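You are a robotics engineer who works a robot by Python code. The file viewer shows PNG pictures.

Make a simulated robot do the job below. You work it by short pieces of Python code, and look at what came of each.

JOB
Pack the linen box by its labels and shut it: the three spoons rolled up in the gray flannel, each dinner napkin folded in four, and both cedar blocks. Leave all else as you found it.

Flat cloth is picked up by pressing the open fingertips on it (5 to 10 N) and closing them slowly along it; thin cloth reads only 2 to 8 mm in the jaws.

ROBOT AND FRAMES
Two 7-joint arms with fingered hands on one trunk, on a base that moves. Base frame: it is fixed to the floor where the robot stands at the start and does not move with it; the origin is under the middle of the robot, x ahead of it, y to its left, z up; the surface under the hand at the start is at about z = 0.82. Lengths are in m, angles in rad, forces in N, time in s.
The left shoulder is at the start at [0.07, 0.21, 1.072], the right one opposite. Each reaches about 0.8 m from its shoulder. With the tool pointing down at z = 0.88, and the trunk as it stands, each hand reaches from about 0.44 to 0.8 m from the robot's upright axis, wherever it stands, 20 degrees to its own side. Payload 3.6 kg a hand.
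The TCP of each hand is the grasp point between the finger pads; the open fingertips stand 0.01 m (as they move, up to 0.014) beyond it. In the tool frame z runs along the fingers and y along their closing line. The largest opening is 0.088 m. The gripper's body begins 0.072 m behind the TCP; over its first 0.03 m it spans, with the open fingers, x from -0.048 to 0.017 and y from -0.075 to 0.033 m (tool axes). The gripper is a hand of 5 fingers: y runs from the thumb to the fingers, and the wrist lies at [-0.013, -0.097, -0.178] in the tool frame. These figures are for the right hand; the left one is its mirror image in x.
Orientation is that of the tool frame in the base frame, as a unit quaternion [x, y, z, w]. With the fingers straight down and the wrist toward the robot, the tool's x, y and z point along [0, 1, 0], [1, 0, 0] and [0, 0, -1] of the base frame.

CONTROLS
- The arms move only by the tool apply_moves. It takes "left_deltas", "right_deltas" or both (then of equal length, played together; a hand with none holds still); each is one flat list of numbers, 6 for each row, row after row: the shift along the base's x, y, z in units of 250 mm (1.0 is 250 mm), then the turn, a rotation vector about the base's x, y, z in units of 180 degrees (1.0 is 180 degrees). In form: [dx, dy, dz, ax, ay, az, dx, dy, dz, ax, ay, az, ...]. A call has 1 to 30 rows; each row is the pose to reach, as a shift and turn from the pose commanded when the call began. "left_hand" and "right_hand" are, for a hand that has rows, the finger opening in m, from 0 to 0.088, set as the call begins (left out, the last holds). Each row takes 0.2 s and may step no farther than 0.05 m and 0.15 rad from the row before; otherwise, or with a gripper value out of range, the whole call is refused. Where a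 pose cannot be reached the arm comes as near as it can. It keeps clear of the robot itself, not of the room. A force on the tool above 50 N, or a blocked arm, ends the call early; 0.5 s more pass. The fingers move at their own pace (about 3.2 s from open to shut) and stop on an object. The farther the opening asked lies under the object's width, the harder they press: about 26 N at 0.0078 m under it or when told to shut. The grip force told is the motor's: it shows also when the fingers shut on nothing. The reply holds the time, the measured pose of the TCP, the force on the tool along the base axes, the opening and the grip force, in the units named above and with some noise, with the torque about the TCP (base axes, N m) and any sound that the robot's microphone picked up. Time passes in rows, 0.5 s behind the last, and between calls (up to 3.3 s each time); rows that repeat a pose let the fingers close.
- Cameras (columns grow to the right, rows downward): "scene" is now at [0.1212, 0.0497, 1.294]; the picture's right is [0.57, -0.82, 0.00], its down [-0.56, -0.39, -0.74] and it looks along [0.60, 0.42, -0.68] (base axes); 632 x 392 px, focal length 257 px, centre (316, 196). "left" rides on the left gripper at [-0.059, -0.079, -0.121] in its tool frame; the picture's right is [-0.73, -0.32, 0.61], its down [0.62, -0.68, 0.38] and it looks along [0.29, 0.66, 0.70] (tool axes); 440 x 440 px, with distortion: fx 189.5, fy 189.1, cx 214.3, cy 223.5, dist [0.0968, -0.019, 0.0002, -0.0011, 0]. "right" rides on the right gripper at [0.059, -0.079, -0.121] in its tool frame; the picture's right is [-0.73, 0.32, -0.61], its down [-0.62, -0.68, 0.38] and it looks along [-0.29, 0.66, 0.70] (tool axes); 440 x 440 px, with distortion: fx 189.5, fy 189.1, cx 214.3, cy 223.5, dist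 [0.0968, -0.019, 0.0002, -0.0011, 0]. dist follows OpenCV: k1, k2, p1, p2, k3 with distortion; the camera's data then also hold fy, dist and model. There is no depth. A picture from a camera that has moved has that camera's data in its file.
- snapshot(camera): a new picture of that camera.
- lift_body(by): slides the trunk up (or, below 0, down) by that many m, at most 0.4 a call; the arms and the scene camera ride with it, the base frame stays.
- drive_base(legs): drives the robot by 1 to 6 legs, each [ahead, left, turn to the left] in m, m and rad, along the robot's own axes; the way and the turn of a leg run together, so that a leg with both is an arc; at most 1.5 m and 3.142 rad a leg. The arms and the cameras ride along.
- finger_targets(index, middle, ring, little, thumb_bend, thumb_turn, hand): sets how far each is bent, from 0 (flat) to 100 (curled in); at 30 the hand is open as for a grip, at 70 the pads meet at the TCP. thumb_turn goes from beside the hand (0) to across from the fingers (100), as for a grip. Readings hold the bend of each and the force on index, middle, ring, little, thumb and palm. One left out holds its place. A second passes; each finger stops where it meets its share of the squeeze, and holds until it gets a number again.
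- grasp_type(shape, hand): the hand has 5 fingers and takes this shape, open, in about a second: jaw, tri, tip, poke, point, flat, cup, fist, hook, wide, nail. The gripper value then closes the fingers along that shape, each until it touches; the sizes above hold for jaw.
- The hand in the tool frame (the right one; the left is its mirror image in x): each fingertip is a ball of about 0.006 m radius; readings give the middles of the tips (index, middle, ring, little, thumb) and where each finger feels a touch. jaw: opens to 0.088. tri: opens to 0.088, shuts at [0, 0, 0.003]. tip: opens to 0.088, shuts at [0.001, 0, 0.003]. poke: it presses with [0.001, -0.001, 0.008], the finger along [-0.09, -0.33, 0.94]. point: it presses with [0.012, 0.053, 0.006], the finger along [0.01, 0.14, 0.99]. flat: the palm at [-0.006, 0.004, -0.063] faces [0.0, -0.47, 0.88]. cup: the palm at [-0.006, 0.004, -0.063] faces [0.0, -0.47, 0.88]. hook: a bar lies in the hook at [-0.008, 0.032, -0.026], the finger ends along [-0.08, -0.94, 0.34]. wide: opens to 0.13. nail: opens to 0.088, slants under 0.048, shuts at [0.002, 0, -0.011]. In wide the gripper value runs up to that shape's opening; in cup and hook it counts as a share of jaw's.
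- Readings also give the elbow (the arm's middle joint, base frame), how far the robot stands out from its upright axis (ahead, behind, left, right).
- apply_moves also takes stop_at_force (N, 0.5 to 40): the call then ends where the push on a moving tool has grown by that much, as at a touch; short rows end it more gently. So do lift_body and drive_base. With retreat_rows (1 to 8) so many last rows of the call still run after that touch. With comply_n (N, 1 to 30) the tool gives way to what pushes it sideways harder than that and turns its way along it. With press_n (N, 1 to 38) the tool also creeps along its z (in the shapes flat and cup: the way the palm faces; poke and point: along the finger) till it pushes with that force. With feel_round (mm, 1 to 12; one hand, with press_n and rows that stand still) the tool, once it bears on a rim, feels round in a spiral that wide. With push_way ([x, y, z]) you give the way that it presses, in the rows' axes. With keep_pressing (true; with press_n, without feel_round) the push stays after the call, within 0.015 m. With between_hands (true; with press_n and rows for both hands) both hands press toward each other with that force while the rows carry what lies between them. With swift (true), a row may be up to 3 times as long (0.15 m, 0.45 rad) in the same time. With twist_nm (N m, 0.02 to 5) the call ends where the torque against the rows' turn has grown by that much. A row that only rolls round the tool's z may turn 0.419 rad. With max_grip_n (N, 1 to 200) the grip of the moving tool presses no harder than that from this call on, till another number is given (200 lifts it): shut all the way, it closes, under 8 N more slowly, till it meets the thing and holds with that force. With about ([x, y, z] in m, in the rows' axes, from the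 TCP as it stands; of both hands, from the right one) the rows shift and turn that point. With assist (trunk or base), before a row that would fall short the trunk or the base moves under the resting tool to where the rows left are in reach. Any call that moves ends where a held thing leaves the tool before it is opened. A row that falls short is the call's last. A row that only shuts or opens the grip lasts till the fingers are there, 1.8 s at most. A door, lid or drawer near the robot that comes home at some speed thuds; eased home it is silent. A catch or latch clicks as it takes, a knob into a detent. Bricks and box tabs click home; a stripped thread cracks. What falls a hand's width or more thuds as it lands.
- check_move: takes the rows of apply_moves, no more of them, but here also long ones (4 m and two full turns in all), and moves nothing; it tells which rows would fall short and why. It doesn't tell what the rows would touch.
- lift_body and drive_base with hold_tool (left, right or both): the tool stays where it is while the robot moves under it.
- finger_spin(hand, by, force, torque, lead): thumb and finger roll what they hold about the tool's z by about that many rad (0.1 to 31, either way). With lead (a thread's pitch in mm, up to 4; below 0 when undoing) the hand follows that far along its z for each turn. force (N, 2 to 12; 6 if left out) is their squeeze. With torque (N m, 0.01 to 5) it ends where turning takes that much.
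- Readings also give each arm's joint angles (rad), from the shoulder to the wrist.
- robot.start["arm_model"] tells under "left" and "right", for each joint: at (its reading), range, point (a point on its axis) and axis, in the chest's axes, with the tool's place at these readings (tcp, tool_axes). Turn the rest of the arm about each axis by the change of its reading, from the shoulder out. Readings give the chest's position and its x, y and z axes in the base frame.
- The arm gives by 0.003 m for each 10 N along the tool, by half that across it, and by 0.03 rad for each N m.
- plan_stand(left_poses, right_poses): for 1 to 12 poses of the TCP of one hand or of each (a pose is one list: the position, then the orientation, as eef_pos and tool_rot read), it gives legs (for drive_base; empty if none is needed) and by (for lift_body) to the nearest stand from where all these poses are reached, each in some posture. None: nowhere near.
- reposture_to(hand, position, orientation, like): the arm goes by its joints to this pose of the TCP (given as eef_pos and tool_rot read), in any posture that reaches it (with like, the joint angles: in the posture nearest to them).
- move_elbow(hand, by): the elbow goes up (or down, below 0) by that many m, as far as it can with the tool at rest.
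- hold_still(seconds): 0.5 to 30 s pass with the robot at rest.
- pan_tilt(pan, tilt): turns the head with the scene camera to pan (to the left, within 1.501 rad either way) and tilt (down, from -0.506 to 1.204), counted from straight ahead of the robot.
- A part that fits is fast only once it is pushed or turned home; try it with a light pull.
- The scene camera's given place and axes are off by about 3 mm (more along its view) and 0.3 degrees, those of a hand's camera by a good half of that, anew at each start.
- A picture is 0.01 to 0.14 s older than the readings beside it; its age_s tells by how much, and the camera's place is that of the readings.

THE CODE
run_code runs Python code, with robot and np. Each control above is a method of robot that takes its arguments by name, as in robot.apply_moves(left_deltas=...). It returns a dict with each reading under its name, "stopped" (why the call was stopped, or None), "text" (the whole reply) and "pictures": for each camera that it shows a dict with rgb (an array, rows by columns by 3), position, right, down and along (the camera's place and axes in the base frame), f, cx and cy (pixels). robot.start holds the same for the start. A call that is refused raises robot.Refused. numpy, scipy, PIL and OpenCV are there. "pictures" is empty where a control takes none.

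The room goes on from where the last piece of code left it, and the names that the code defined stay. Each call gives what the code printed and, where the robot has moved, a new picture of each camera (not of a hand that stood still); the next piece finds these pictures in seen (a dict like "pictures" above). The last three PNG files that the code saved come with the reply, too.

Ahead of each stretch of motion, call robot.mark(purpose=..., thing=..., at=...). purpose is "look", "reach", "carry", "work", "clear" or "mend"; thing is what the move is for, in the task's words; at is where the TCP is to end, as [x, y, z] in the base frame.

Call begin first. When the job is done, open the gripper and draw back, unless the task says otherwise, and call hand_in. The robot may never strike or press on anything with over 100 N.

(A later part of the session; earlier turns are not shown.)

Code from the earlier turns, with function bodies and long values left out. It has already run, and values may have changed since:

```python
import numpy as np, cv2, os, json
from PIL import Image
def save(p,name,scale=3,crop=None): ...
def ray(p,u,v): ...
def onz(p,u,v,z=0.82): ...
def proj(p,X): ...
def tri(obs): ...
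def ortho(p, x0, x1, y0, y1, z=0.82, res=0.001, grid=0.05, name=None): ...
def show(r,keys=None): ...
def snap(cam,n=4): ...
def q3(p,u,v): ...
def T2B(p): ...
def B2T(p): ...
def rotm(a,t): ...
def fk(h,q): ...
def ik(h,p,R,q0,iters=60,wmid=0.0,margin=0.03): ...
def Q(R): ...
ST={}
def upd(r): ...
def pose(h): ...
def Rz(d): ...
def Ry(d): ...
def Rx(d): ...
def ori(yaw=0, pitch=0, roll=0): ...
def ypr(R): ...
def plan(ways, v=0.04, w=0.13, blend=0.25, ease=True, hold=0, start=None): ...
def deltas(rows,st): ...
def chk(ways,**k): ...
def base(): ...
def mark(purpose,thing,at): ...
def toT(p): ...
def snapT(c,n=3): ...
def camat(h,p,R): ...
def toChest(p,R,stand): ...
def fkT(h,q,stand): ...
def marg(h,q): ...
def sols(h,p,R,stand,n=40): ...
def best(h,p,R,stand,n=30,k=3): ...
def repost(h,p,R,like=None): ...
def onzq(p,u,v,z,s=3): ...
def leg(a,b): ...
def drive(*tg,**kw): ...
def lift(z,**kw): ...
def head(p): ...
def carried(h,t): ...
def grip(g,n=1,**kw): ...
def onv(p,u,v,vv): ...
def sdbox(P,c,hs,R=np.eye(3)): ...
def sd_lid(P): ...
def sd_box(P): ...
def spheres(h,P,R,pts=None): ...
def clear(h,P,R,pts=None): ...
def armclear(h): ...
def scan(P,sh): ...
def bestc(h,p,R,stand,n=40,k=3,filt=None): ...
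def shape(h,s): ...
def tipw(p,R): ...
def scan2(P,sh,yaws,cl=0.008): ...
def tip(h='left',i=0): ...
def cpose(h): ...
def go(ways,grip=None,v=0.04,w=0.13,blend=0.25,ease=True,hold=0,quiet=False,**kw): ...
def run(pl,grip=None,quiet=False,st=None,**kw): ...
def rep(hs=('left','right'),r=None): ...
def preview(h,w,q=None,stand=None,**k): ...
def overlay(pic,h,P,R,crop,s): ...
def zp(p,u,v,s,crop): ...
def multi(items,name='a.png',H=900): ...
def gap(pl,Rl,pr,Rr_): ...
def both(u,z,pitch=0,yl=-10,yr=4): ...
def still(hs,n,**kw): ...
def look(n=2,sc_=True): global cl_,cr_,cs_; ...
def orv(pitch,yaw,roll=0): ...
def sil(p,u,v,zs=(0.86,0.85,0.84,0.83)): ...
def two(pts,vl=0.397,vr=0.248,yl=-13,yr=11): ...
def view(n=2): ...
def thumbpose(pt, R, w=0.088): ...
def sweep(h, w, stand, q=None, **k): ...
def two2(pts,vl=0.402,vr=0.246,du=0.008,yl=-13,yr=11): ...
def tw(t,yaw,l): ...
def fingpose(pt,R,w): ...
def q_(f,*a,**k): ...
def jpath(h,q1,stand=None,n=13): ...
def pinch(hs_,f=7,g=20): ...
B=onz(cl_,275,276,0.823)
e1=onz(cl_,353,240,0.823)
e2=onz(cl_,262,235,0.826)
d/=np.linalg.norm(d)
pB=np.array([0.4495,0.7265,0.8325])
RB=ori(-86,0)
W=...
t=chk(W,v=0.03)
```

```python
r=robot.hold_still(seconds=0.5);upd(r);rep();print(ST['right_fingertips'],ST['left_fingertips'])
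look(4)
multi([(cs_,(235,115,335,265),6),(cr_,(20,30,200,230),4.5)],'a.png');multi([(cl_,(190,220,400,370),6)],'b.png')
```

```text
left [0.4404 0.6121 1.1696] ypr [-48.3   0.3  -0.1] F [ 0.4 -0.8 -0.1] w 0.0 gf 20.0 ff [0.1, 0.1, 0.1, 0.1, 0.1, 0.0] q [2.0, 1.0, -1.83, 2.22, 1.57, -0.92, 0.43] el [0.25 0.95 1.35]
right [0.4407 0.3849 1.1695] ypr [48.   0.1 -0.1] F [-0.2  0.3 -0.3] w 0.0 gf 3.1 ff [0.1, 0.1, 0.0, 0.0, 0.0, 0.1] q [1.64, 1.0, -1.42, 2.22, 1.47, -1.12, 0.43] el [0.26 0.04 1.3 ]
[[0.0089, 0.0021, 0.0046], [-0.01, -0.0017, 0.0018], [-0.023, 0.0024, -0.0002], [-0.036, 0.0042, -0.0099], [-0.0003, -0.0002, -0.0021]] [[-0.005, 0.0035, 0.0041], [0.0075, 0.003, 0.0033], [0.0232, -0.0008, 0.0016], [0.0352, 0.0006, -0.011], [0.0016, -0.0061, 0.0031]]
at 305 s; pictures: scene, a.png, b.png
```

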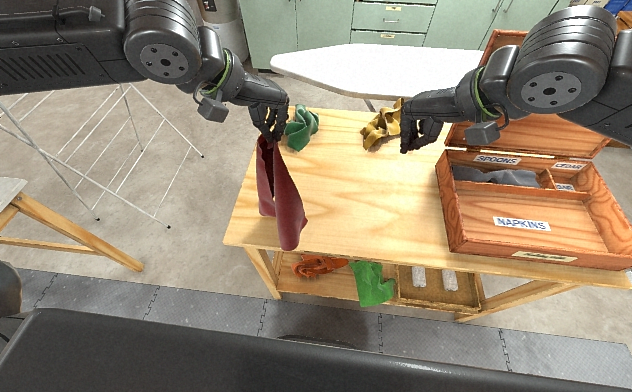

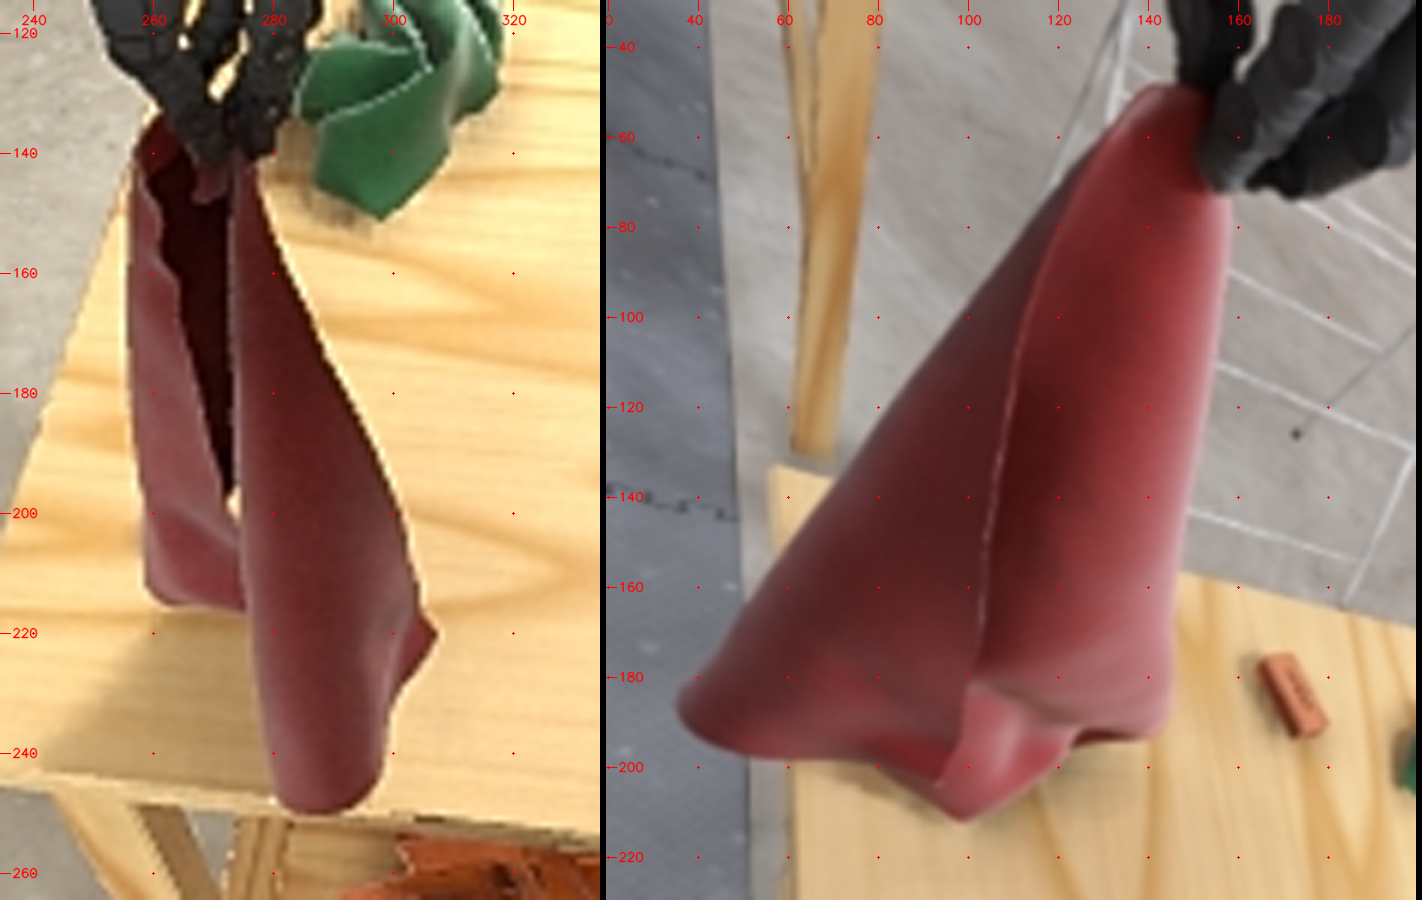

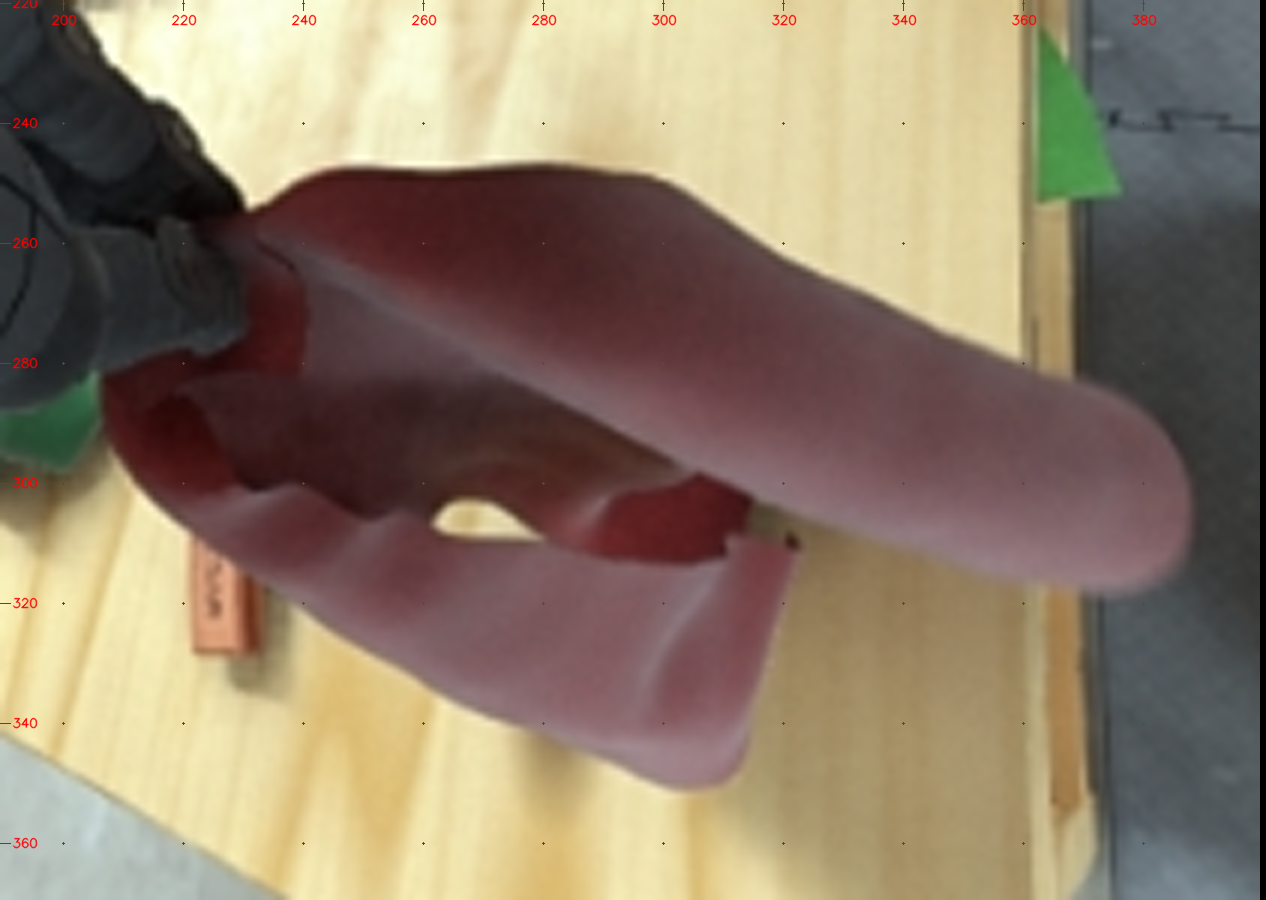

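```python
print('A?',tri([(cr_,94,204),(cs_,307.3,220)]))
print('C?',tri([(cr_,98.5,212),(cs_,307.3,220)]),onz(cr_,98.5,212,0.822))
print('near fold bottom',tri([(cr_,36,187),(cs_,288,250)]),tri([(cr_,36,187),(cl_,388,302)]))
print('far bottom',tri([(cr_,143,191),(cl_,263,305)]))
print('D',tri([(cl_,322,311),(cs_,275,212)]), 'D fold',tri([(cl_,308,350),(cs_,260,214)]))
def epi(pa,x,y,pb,zs):
    for z in zs:
        X=onz(pa,x,y,z);print(' z',z,X.round(3),[proj(p,X)[0].round(1) for p in pb])
print('A');epi(cr_,94,204,[cs_,cl_],[0.84,0.86,0.88,0.9,0.92])
print('A edge');epi(cr_,104,150,[cs_,cl_],[0.96,1.0,1.04])
print('D');epi(cl_,322,311,[cs_,cr_],[0.84,0.86,0.88,0.9,0.92])
```

```text
A? (array([0.4163, 0.5602, 0.9196]), [0.0012527370086045104, 0.0012527370086046295])
C? (array([0.4308, 0.5617, 0.8873]), [0.003889461334802547, 0.0038894613348028173]) [0.4412 0.5897 0.822 ]
near fold bottom (array([0.3435, 0.5976, 0.895 ]), [0.0014178737231822546, 0.0014178737231821928]) (array([0.344 , 0.5911, 0.9043]), [0.0014300738830971972, 0.0014300738830972518])
far bottom (array([0.5436, 0.6459, 0.849 ]), [0.0032943252667839472, 0.003294325266784096])
D (array([0.4073, 0.63  , 0.9672]), [0.003729962426357984, 0.0037299624263580234]) D fold (array([0.4463, 0.6939, 0.8728]), [0.0016024809571364715, 0.0016024809571362748])
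A
 z 0.84 [0.431 0.6   0.84 ] [array([294.6, 227.9]), array([325.4, 297.9])]
 z 0.86 [0.427 0.59  0.86 ] [array([297.6, 226.3]), array([325.7, 291.2])]
 z 0.88 [0.423 0.58  0.88 ] [array([300.9, 224.6]), array([326. , 284.1])]
 z 0.9 [0.419 0.569 0.9  ] [array([304.3, 222.7]), array([326.3, 276.5])]
 z 0.92 [0.415 0.559 0.92 ] [array([308. , 220.8]), array([326.7, 268.3])]
A edge
 z 0.96 [0.432 0.654 0.96 ] [array([269.1, 202.9]), array([304.5, 326.7])]
 z 1.0 [0.421 0.619 1.   ] [array([280.6, 199. ]), array([306.2, 299.6])]
 z 1.04 [0.41  0.584 1.04 ] [array([293.9, 194.4]), array([308.6, 267.5])]
D
 z 0.84 [0.435 0.625 0.84 ] [array([286. , 225.5]), array([ 95.6, 194.4])]
 z 0.86 [0.431 0.626 0.86 ] [array([284.9, 223.5]), array([ 95.2, 189.7])]
 z 0.88 [0.427 0.626 0.88 ] [array([283.7, 221.3]), array([ 94.7, 184.6])]
 z 0.9 [0.423 0.626 0.9  ] [array([282.5, 219.1]), array([ 94.1, 179. ])]
 z 0.92 [0.419 0.626 0.92 ] [array([281.2, 216.7]), array([ 93.4, 173. ])]
at 305 s; pictures: none, as the robot has not moved
```

```python
Rs=ori(-5,0,68)
W={'left':[((0.49,0.58,1.20),ori(-80,0)),((0.54,0.54,1.21),ori(-115,0))],'right':[((0.46,0.38,1.09),ori(20,0,30)),((0.48,0.43,0.985),Rs)]}
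P=plan(W,v=0.025,w=0.1);print([round(gap(*a,*b),3) for a,b in zip(P['left'],P['right'])]);t=chk(W,v=0.025,w=0.1);preview('right',W['right'],v=0.03);preview('left',W['left'],v=0.03)
if 'every row' in t:
    mark('mend','corner of the red dinner napkin',(0.48,0.43,0.985))
    r=go(W,grip={'right':0.04},v=0.025,w=0.1,max_grip_n=12)
    robot.hold_still(seconds=0.5)
    look(3)
    multi([(cs_,(260,70,400,240),5.5),(cr_,(60,60,380,380),3)],'a.png')
```

```text
[np.float64(0.158), np.float64(0.158), np.float64(0.159), np.float64(0.162), np.float64(0.166), np.float64(0.169), np.float64(0.173), np.float64(0.177), np.float64(0.18), np.float64(0.181), np.float64(0.185), np.float64(0.189), np.float64(0.195), np.float64(0.203), np.float64(0.212), np.float64(0.222), np.float64(0.225)]
every row is in reach
left fingertips at the last pose, as now bent (base frame): [[0.469, 0.596, 1.206], [0.482, 0.592, 1.206], [0.497, 0.591, 1.209], [0.508, 0.587, 1.221], [0.478, 0.603, 1.207]]
right fingertips at the last pose, as now bent (base frame): [[0.43, 0.489, 0.992], [0.427, 0.48, 0.975], [0.43, 0.473, 0.964], [0.432, 0.459, 0.955], [0.428, 0.48, 0.985]]
[(0.318, 12), (0.307, 12), (0.296, 12), (0.286, 12), (0.277, 12), (0.259, 11), (0.243, 11), (0.227, 6), (0.207, 6), (0.181, 0), (0.154, 0), (0.131, 0), (0.121, 0)] [ 0.45  0.89 -0.99  1.94  0.43 -0.2   1.77]
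[(0.489, 13), (0.485, 13), (0.482, 13), (0.471, 11), (0.456, 11), (0.442, 11), (0.428, 11), (0.415, 11), (0.403, 11), (0.397, 11)] [ 2.02  0.32 -2.08  1.08  2.76 -1.38 -1.47]
t 309.2 stopped None 
left [0.5396 0.5393 1.2102] ypr [-114.7    0.     0.1] F [-0.4  0.2 -0.3] w 0.0 gf 12.2 ff [0.0, 0.0, 0.1, 0.1, 0.0, 0.0] q [1.93, 0.38, -1.87, 1.15, 2.56, -1.4, -1.34] el [0.35 0.79 1.37]
right [0.4798 0.43   0.9855] ypr [-5.  -0.2 67.7] F [-0.   1.5  2.1] w 0.0397 gf 0.0 ff [0.0, 0.0, 0.0, 0.0, 0.0, 0.0] q [0.39, 0.89, -0.95, 1.96, 0.42, -0.2, 1.75] el [0.17 0.06 1.09]
at 311 s; pictures: scene, right, left, a.png
```

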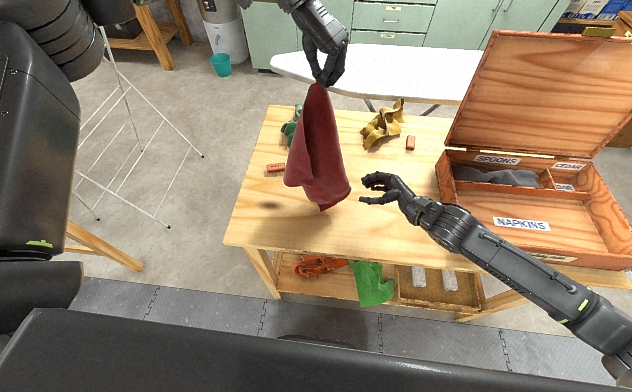

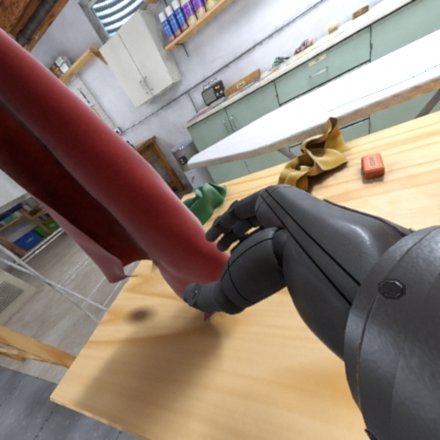

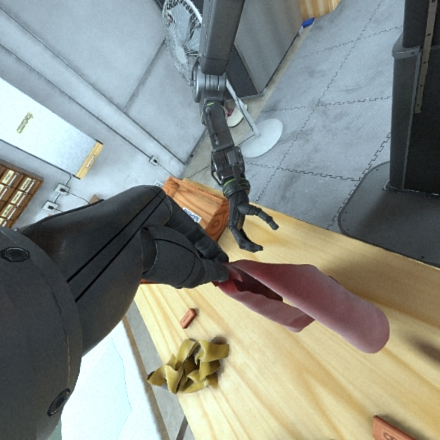

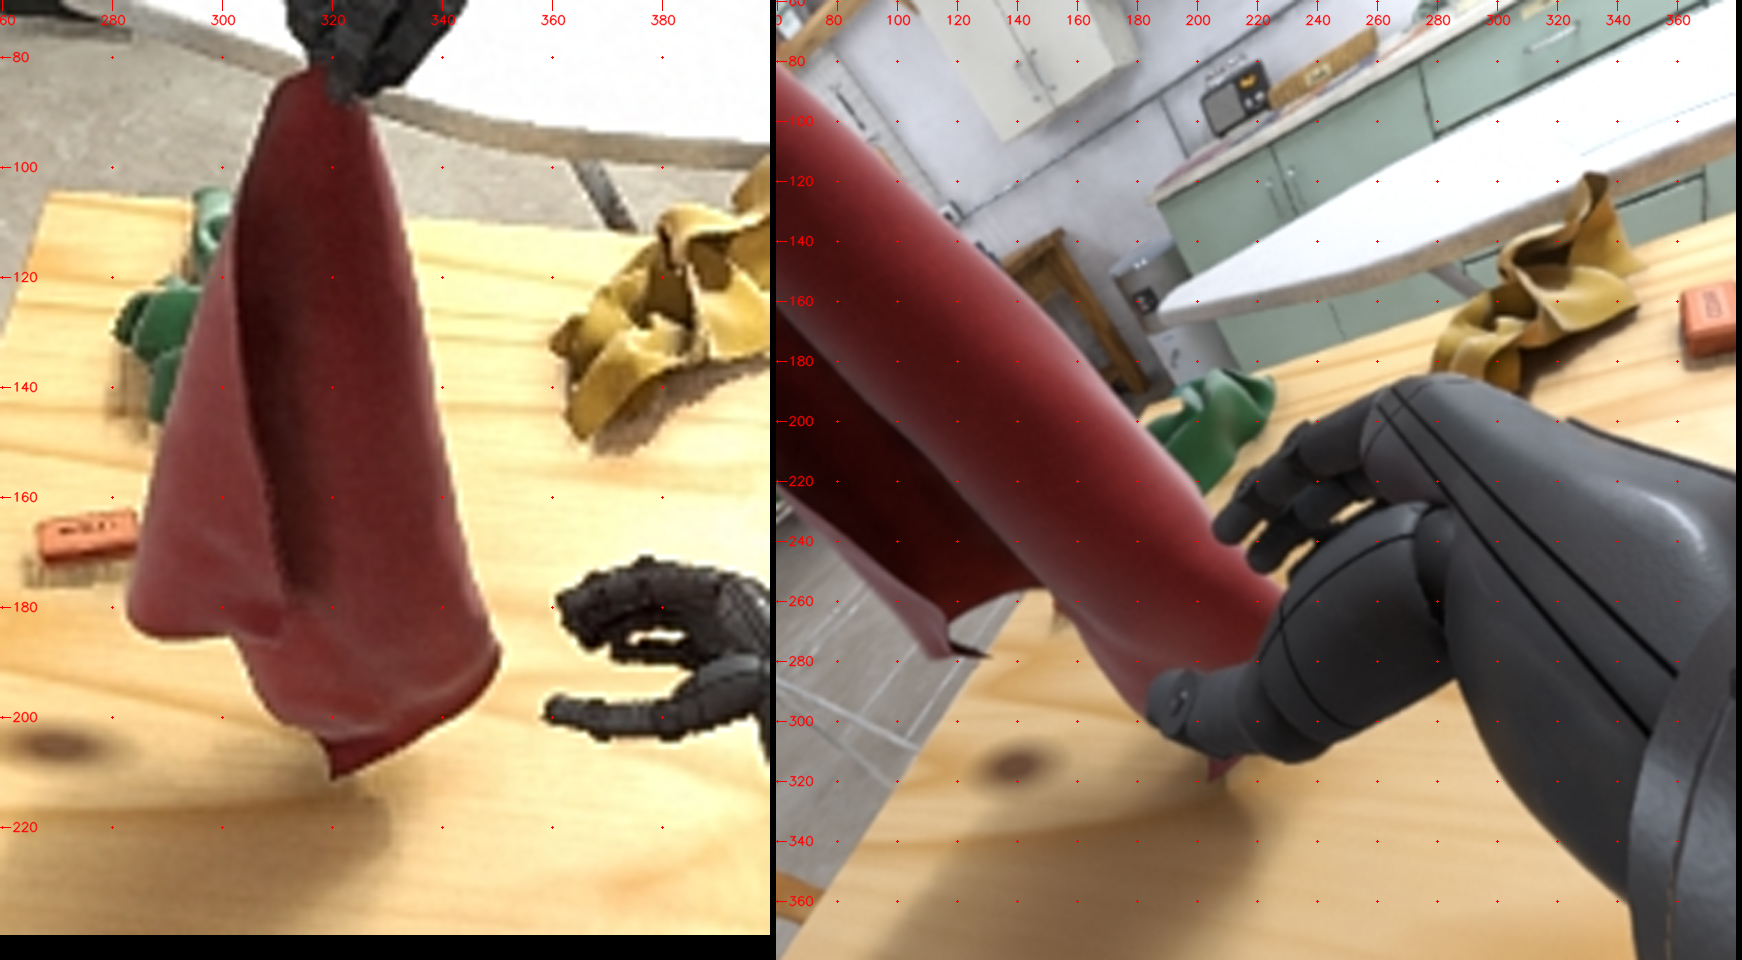

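```python
look(4)
multi([(cs_,(275,140,365,220),8),(cr_,(60,200,200,320),6)],'a.png');multi([(cl_,(200,230,400,370),6)],'b.png')
print('A',tri([(cr_,131,278),(cs_,310.5,185.5)]))
print('A dent',tri([(cr_,116,273),(cs_,308,176)]))
print('near fold bottom',tri([(cs_,284,182),(cl_,384,345)]))
print('right fold bottom');epi(cs_,350,188,[cr_,cl_],[0.86,0.88,0.9,0.92,0.94])
print('edge');epi(cs_,306,150,[cr_,cl_],[1.0,1.03,1.06,1.09])
print('C',tri([(cr_,204,320),(cs_,320,211)]))
```

```text
A (array([0.493 , 0.5614, 0.9582]), [0.001986909188898019, 0.0019869091888979275])
A dent (array([0.4962, 0.5686, 0.979 ]), [0.009847927828383937, 0.009847927828384102])
near fold bottom (array([0.536 , 0.6371, 0.908 ]), [0.00459392777822883, 0.004593927778229071])
right fold bottom
 z 0.86 [0.569 0.455 0.86 ] [array([247.8, 266.5]), array([279. , 290.3])]
 z 0.88 [0.555 0.457 0.88 ] [array([240.6, 266.3]), array([279.4, 284. ])]
 z 0.9 [0.541 0.458 0.9  ] [array([232.4, 266.1]), array([279.9, 277.4])]
 z 0.92 [0.526 0.46  0.92 ] [array([222.7, 265.8]), array([280.4, 270.3])]
 z 0.94 [0.512 0.461 0.94 ] [array([211.3, 265.6]), array([280.9, 262.7])]
edge
 z 1.0 [0.574 0.582 1.   ] [array([133.8, 213. ]), array([318.8, 338.3])]
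 z 1.03 [0.547 0.577 1.03 ] [array([107.7, 208.1]), array([319.9, 316.1])]
 z 1.06 [0.519 0.573 1.06 ] [array([ 70.7, 201.1]), array([321.4, 291.2])]
 z 1.09 [0.491 0.568 1.09 ] [array([ 14.5, 190.6]), array([323.4, 262.9])]
C (array([0.5047, 0.5368, 0.8185]), [0.00023871600098618648, 0.00023871600098617125])
at 313 s; pictures: a.png, b.png
```

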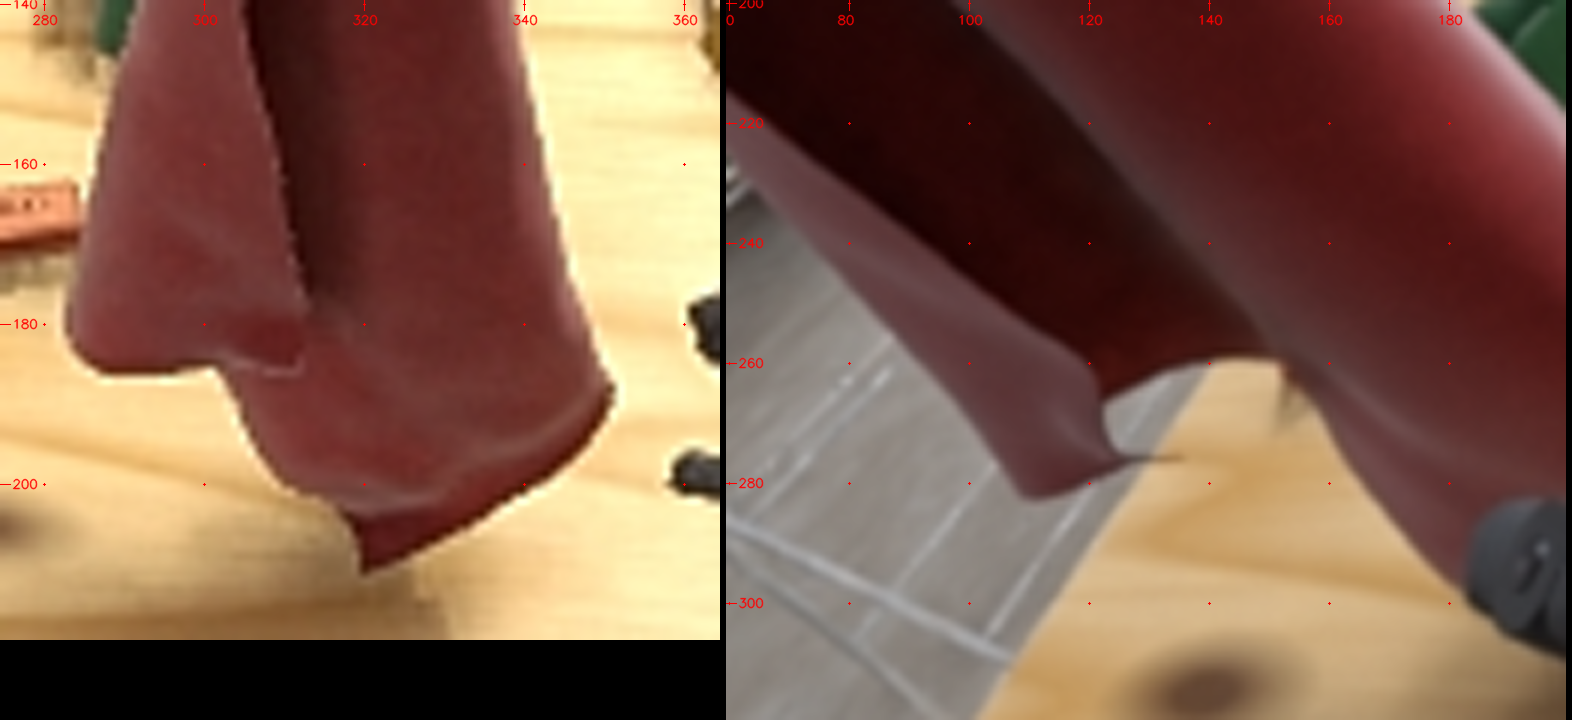

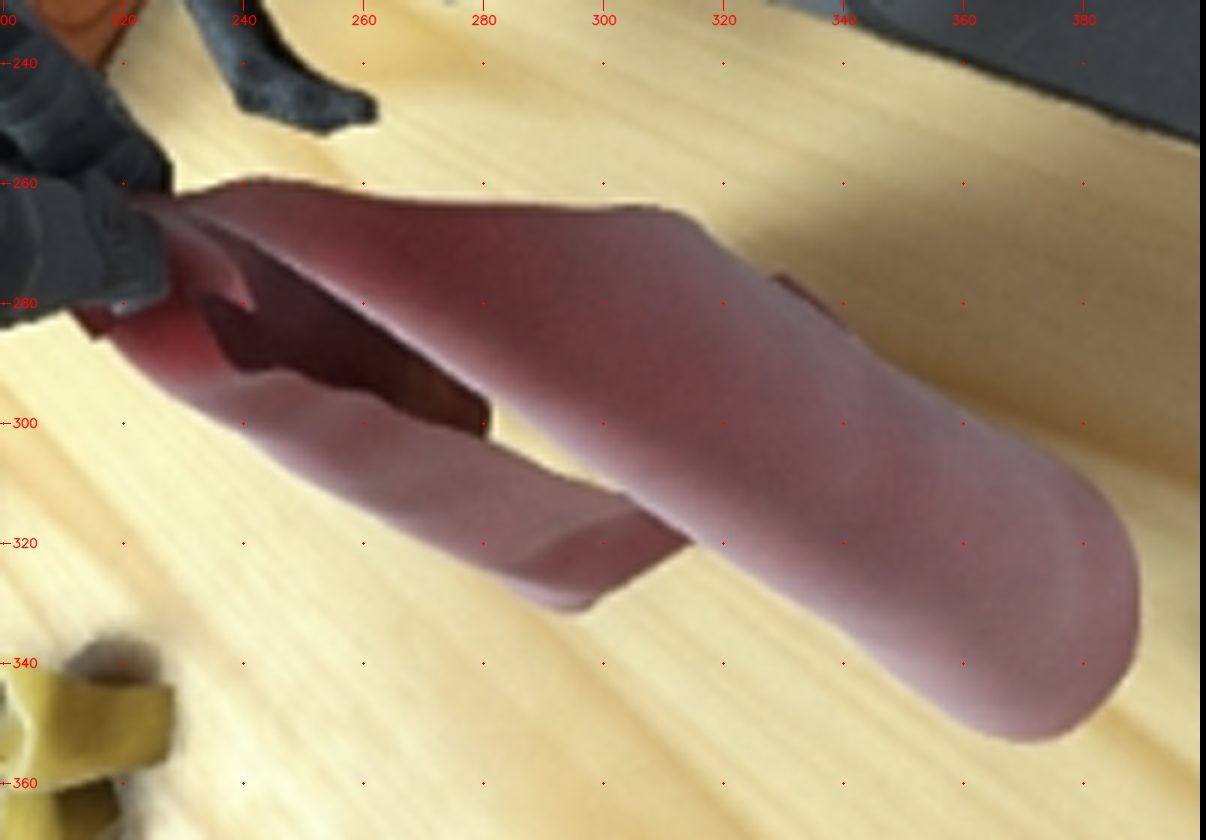

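```python
Rs=ori(-15,0,66);pg=np.array([0.487,0.583,0.976])
W={'right':[(pg-Rs[:,2]*0.06,Rs),(pg,Rs)]}
t=chk(W,v=0.02)
if 'every row' in t:
    mark('mend','corner of the red dinner napkin',pg)
    r=go(W,v=[0.025,0.014])
    look(3)
    multi([(cs_,(260,120,380,230),7),(cr_,(100,140,320,360),4)],'a.png')
```

```text
every row is in reach
right fingertips at the last pose, as now bent (base frame): [[0.444, 0.636, 0.979], [0.443, 0.63, 0.966], [0.443, 0.622, 0.954], [0.442, 0.608, 0.947], [0.392, 0.641, 0.974]]
t 316.1 stopped None 
right [0.4869 0.5827 0.9757] ypr [-15.6   0.7  66.3] F [0.4 1.2 1.7] w 0.0397 gf 0.0 ff [0.1, 0.1, 0.0, 0.0, 0.0, 0.1] q [0.24, 0.28, -0.84, 1.86, -0.09, -0.62, 1.8] el [0.16 0.22 0.99]
at 316 s; pictures: scene, right, a.png
```

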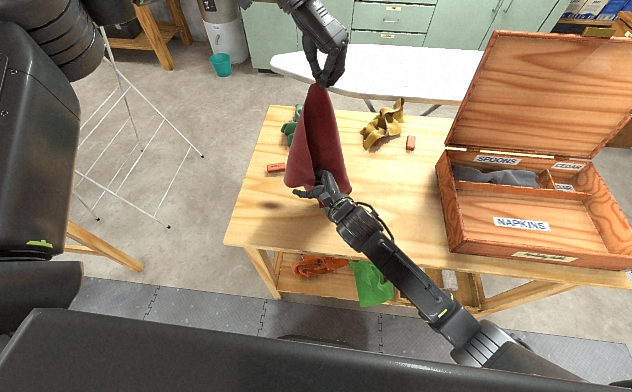

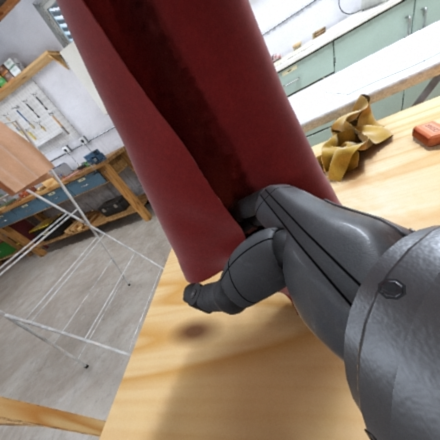

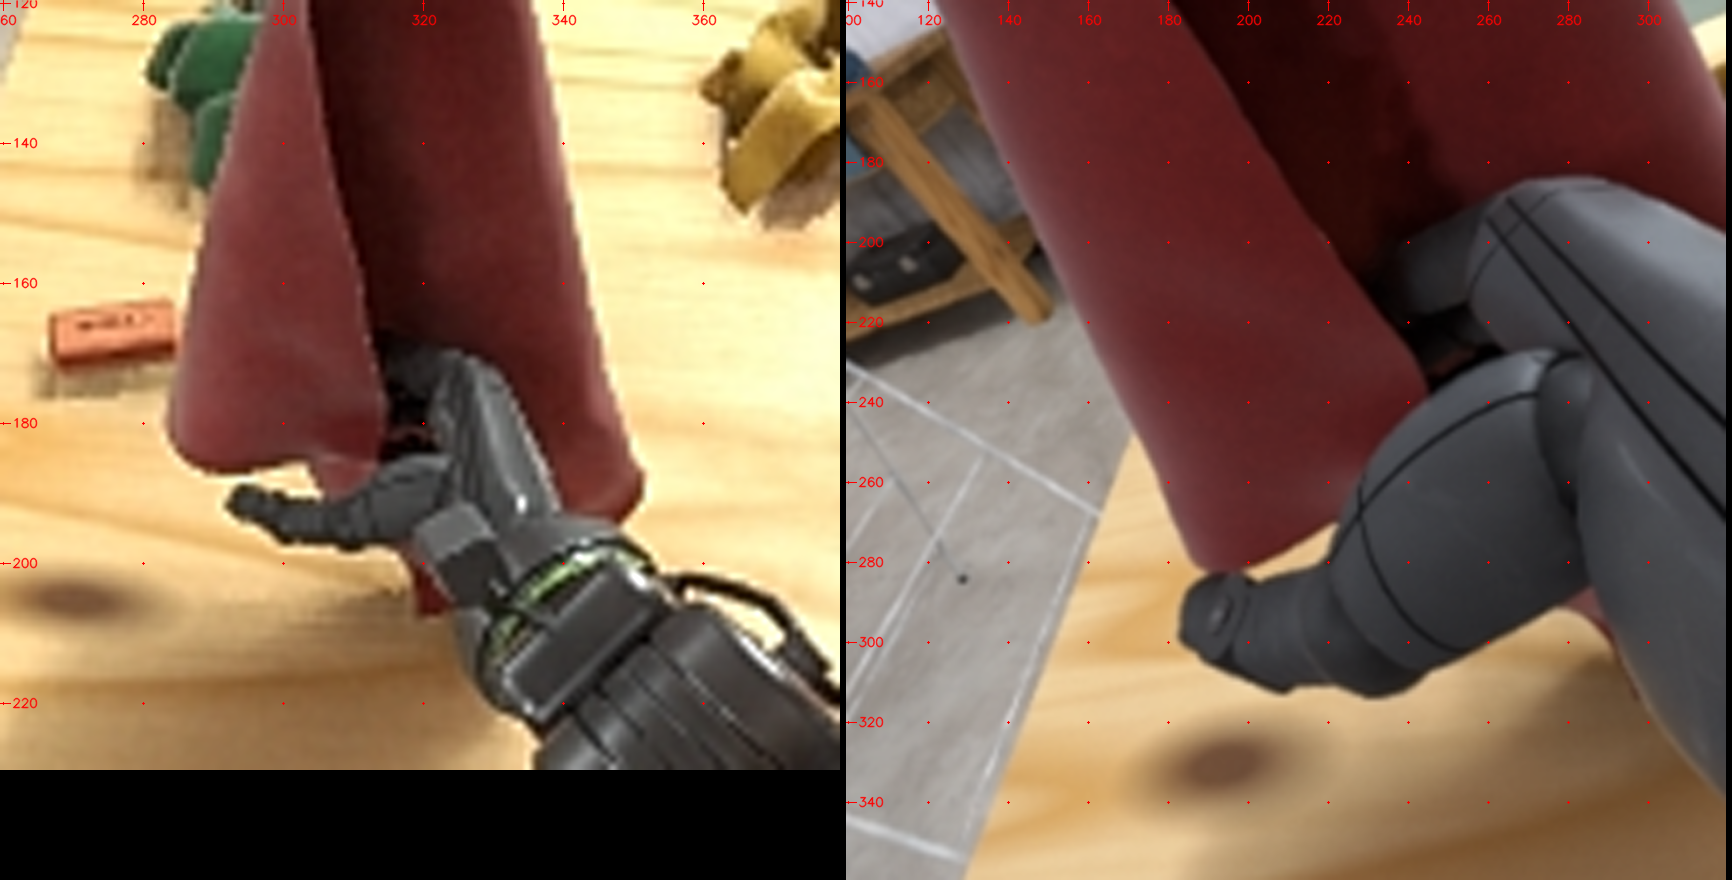

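```python
p,R=cpose('right');print(proj(cs_,p),proj(cr_,p))
pg=p+np.array([-0.002,-0.015,0.001])
r=go({'right':[(pg,R)]},grip={'right':0.0},v=0.004,max_grip_n=12,hold=4)
look(3);print(ST['right_fingertips'])
multi([(cs_,(260,120,380,230),7),(cr_,(100,140,320,360),4)],'a.png')
```

```text
[[301.5216 183.3053]] [[208.4057 260.8416]]
t 318.8 stopped None 
right [0.4854 0.5678 0.977 ] ypr [-15.6   0.7  66.3] F [0.4 1.9 1.9] w 0.0 gf 11.5 ff [0.1, 0.0, 0.0, 0.1, 0.0, 0.0] q [0.23, 0.32, -0.83, 1.89, -0.07, -0.62, 1.79] el [0.16 0.21 0.99]
[[0.0062, 0.0035, 0.0039], [-0.0098, 0.001, 0.0049], [-0.0228, -0.0008, 0.0003], [-0.0359, 0.0, -0.0096], [0.0, -0.0092, 0.004]]
at 320 s; pictures: scene, right, a.png
```

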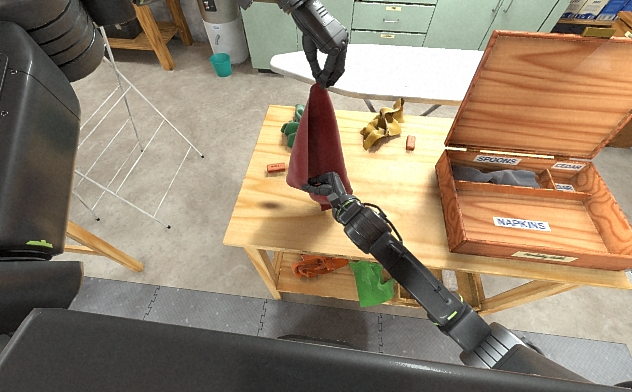

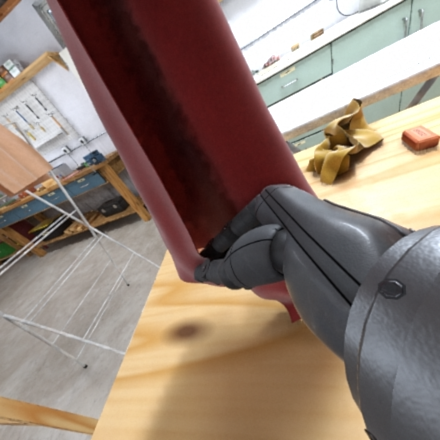

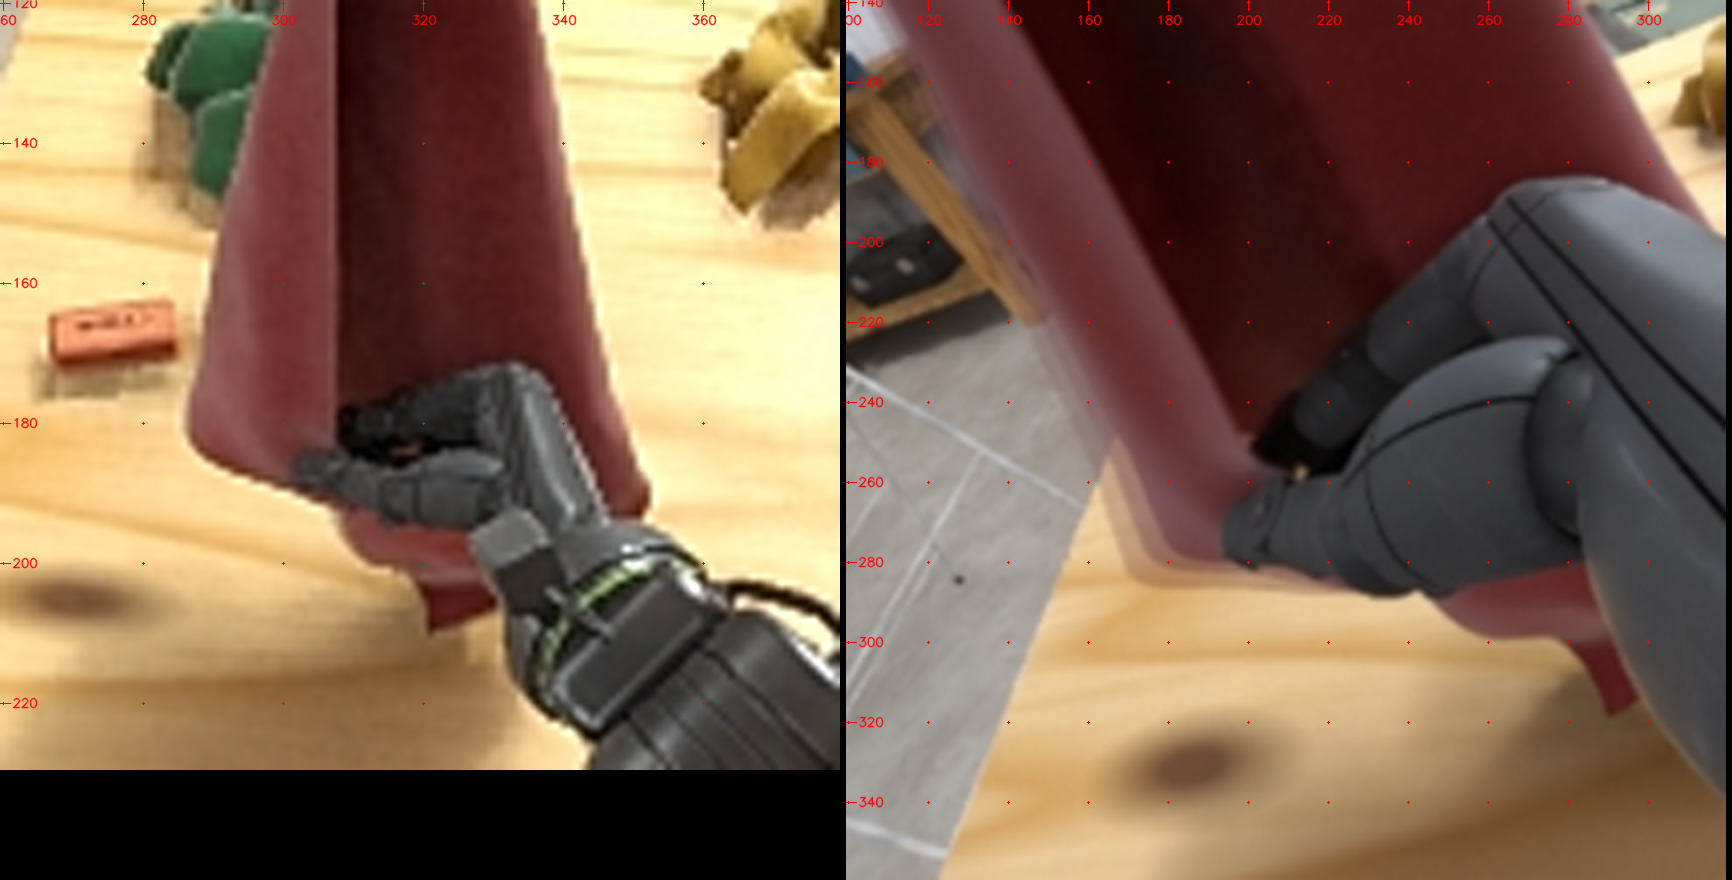

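```python
pl0,Rl0=cpose('left');pr0,Rr0=cpose('right');print(np.linalg.norm(pl0-pr0))
L=[((0.515,0.575,1.195),ori(-95,0)),((0.485,0.605,1.18),ori(-70,0)),((0.46,0.615,1.17),ori(-45,0))]
offs=[(-0.04,-0.085,-0.20),(-0.015,-0.185,-0.125),(0,-0.232,0)]
Rs_=[ori(-8,0,48),ori(0,0,25),ori(10,0,0)]
W={'left':L,'right':[(np.array(l[0])+o,R) for l,o,R in zip(L,offs,Rs_)]}
P=plan(W,v=0.022,w=0.1);print([round(np.linalg.norm(a[0]-b[0]),3) for a,b in zip(P['left'],P['right'])],min(gap(*a,*b) for a,b in zip(P['left'],P['right'])));t=chk(W,v=0.022,w=0.1)
if 'every row' in t:
    mark('work','red dinner napkin',W['right'][-1][0])
    r=go(W,v=0.022,w=0.1,hold=2)
    look(2);save(cs_,'a.png',4,(200,60,440,280));print(ST['right_fingertips'],ST['left_fingertips'])
```

```text
0.24186483598835404
[np.float64(0.235), np.float64(0.226), np.float64(0.221), np.float64(0.219), np.float64(0.216), np.float64(0.213), np.float64(0.214), np.float64(0.218), np.float64(0.22), np.float64(0.219), np.float64(0.217), np.float64(0.218), np.float64(0.222), np.float64(0.228), np.float64(0.232)] 0.14526972506869482
every row is in reach
left fingertips at the last pose, as now bent (base frame): [[0.387, 0.661, 1.167], [0.397, 0.668, 1.165], [0.401, 0.681, 1.169], [0.409, 0.69, 1.181], [0.385, 0.67, 1.167]]
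right fingertips at the last pose, as now bent (base frame): [[0.417, 0.436, 1.166], [0.416, 0.426, 1.165], [0.419, 0.41, 1.17], [0.424, 0.398, 1.18], [0.405, 0.429, 1.166]]
t 324.6 stopped None 
left [0.4598 0.6152 1.1703] ypr [-45.4   0.   -0.4] F [ 0.4 -0.   0.3] w 0.0 gf 12.3 ff [0.1, 0.1, 0.0, 0.0, 0.1, 0.1] q [2.26, 0.91, -2.15, 2.16, 1.65, -0.74, 0.44] el [0.24 0.93 1.4 ]
right [0.4604 0.3835 1.1706] ypr [10.2 -0.1  0.1] F [ 0.1  0.3 -0.8] w 0.0 gf 11.9 ff [0.0, 0.0, 0.1, 0.0, 0.0, 0.1] q [1.76, 0.86, -1.54, 2.26, 1.16, -1.41, 1.26] el [0.29 0.07 1.32]
[[0.0021, 0.0036, 0.0041], [-0.0069, 0.0008, 0.0051], [-0.0228, -0.0008, 0.0003], [-0.0359, 0.0, -0.0096], [-0.0012, -0.0099, 0.0037]] [[-0.0018, 0.0021, 0.0032], [0.0109, 0.004, 0.0052], [0.0232, -0.0008, 0.0016], [0.0352, 0.0006, -0.011], [0.004, -0.0074, 0.0034]]
at 325 s; pictures: scene, right, left, a.png
```

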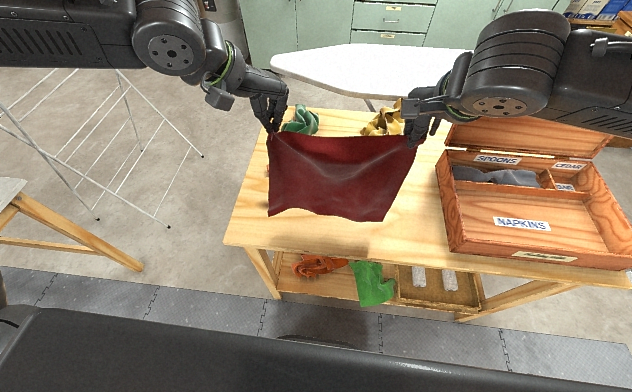

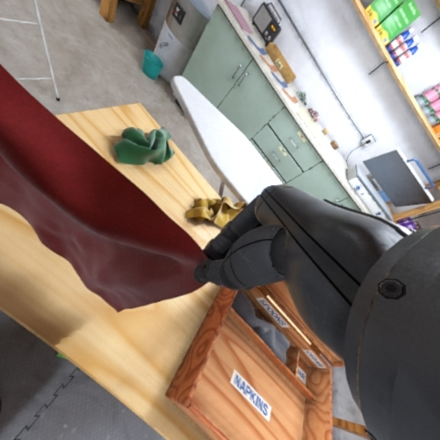

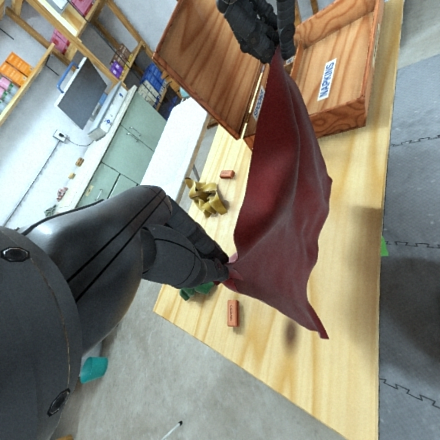

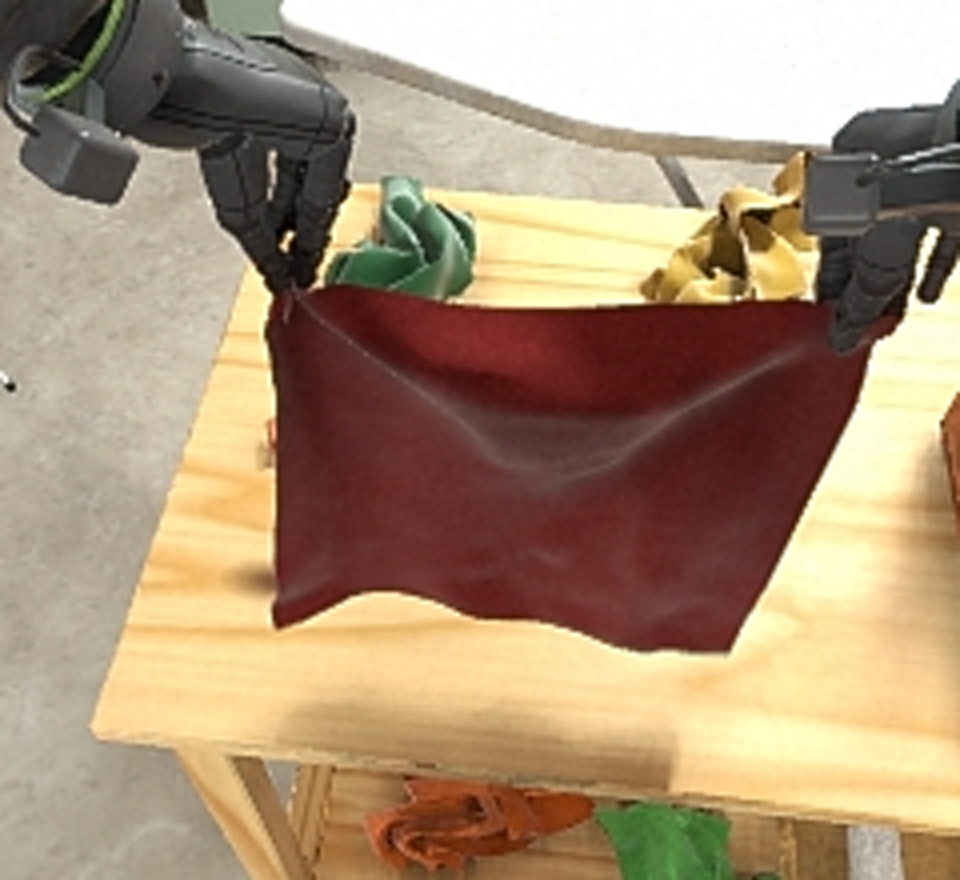

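```python
look(3)
multi([(cs_,(250,110,430,240),5),(cl_,(210,30,350,350),2.8),(cr_,(0,160,220,330),3)],'a.png')
bl=tri([(cs_,268.7,216.5),(cl_,328,338)]);br=tri([(cs_,382,222.5),(cr_,117,311),(cl_,331,180)])
print(bl,br,np.linalg.norm(bl[0]-br[0]))
```

```text
(array([0.4319, 0.6637, 0.8908]), [0.0017216649286132999, 0.0017216649286133701]) (array([0.4533, 0.3686, 0.8887]), [0.005049416279529674, 0.000576159987308353, 0.005549874497679652]) 0.2958539278907604
at 327 s; pictures: a.png
```

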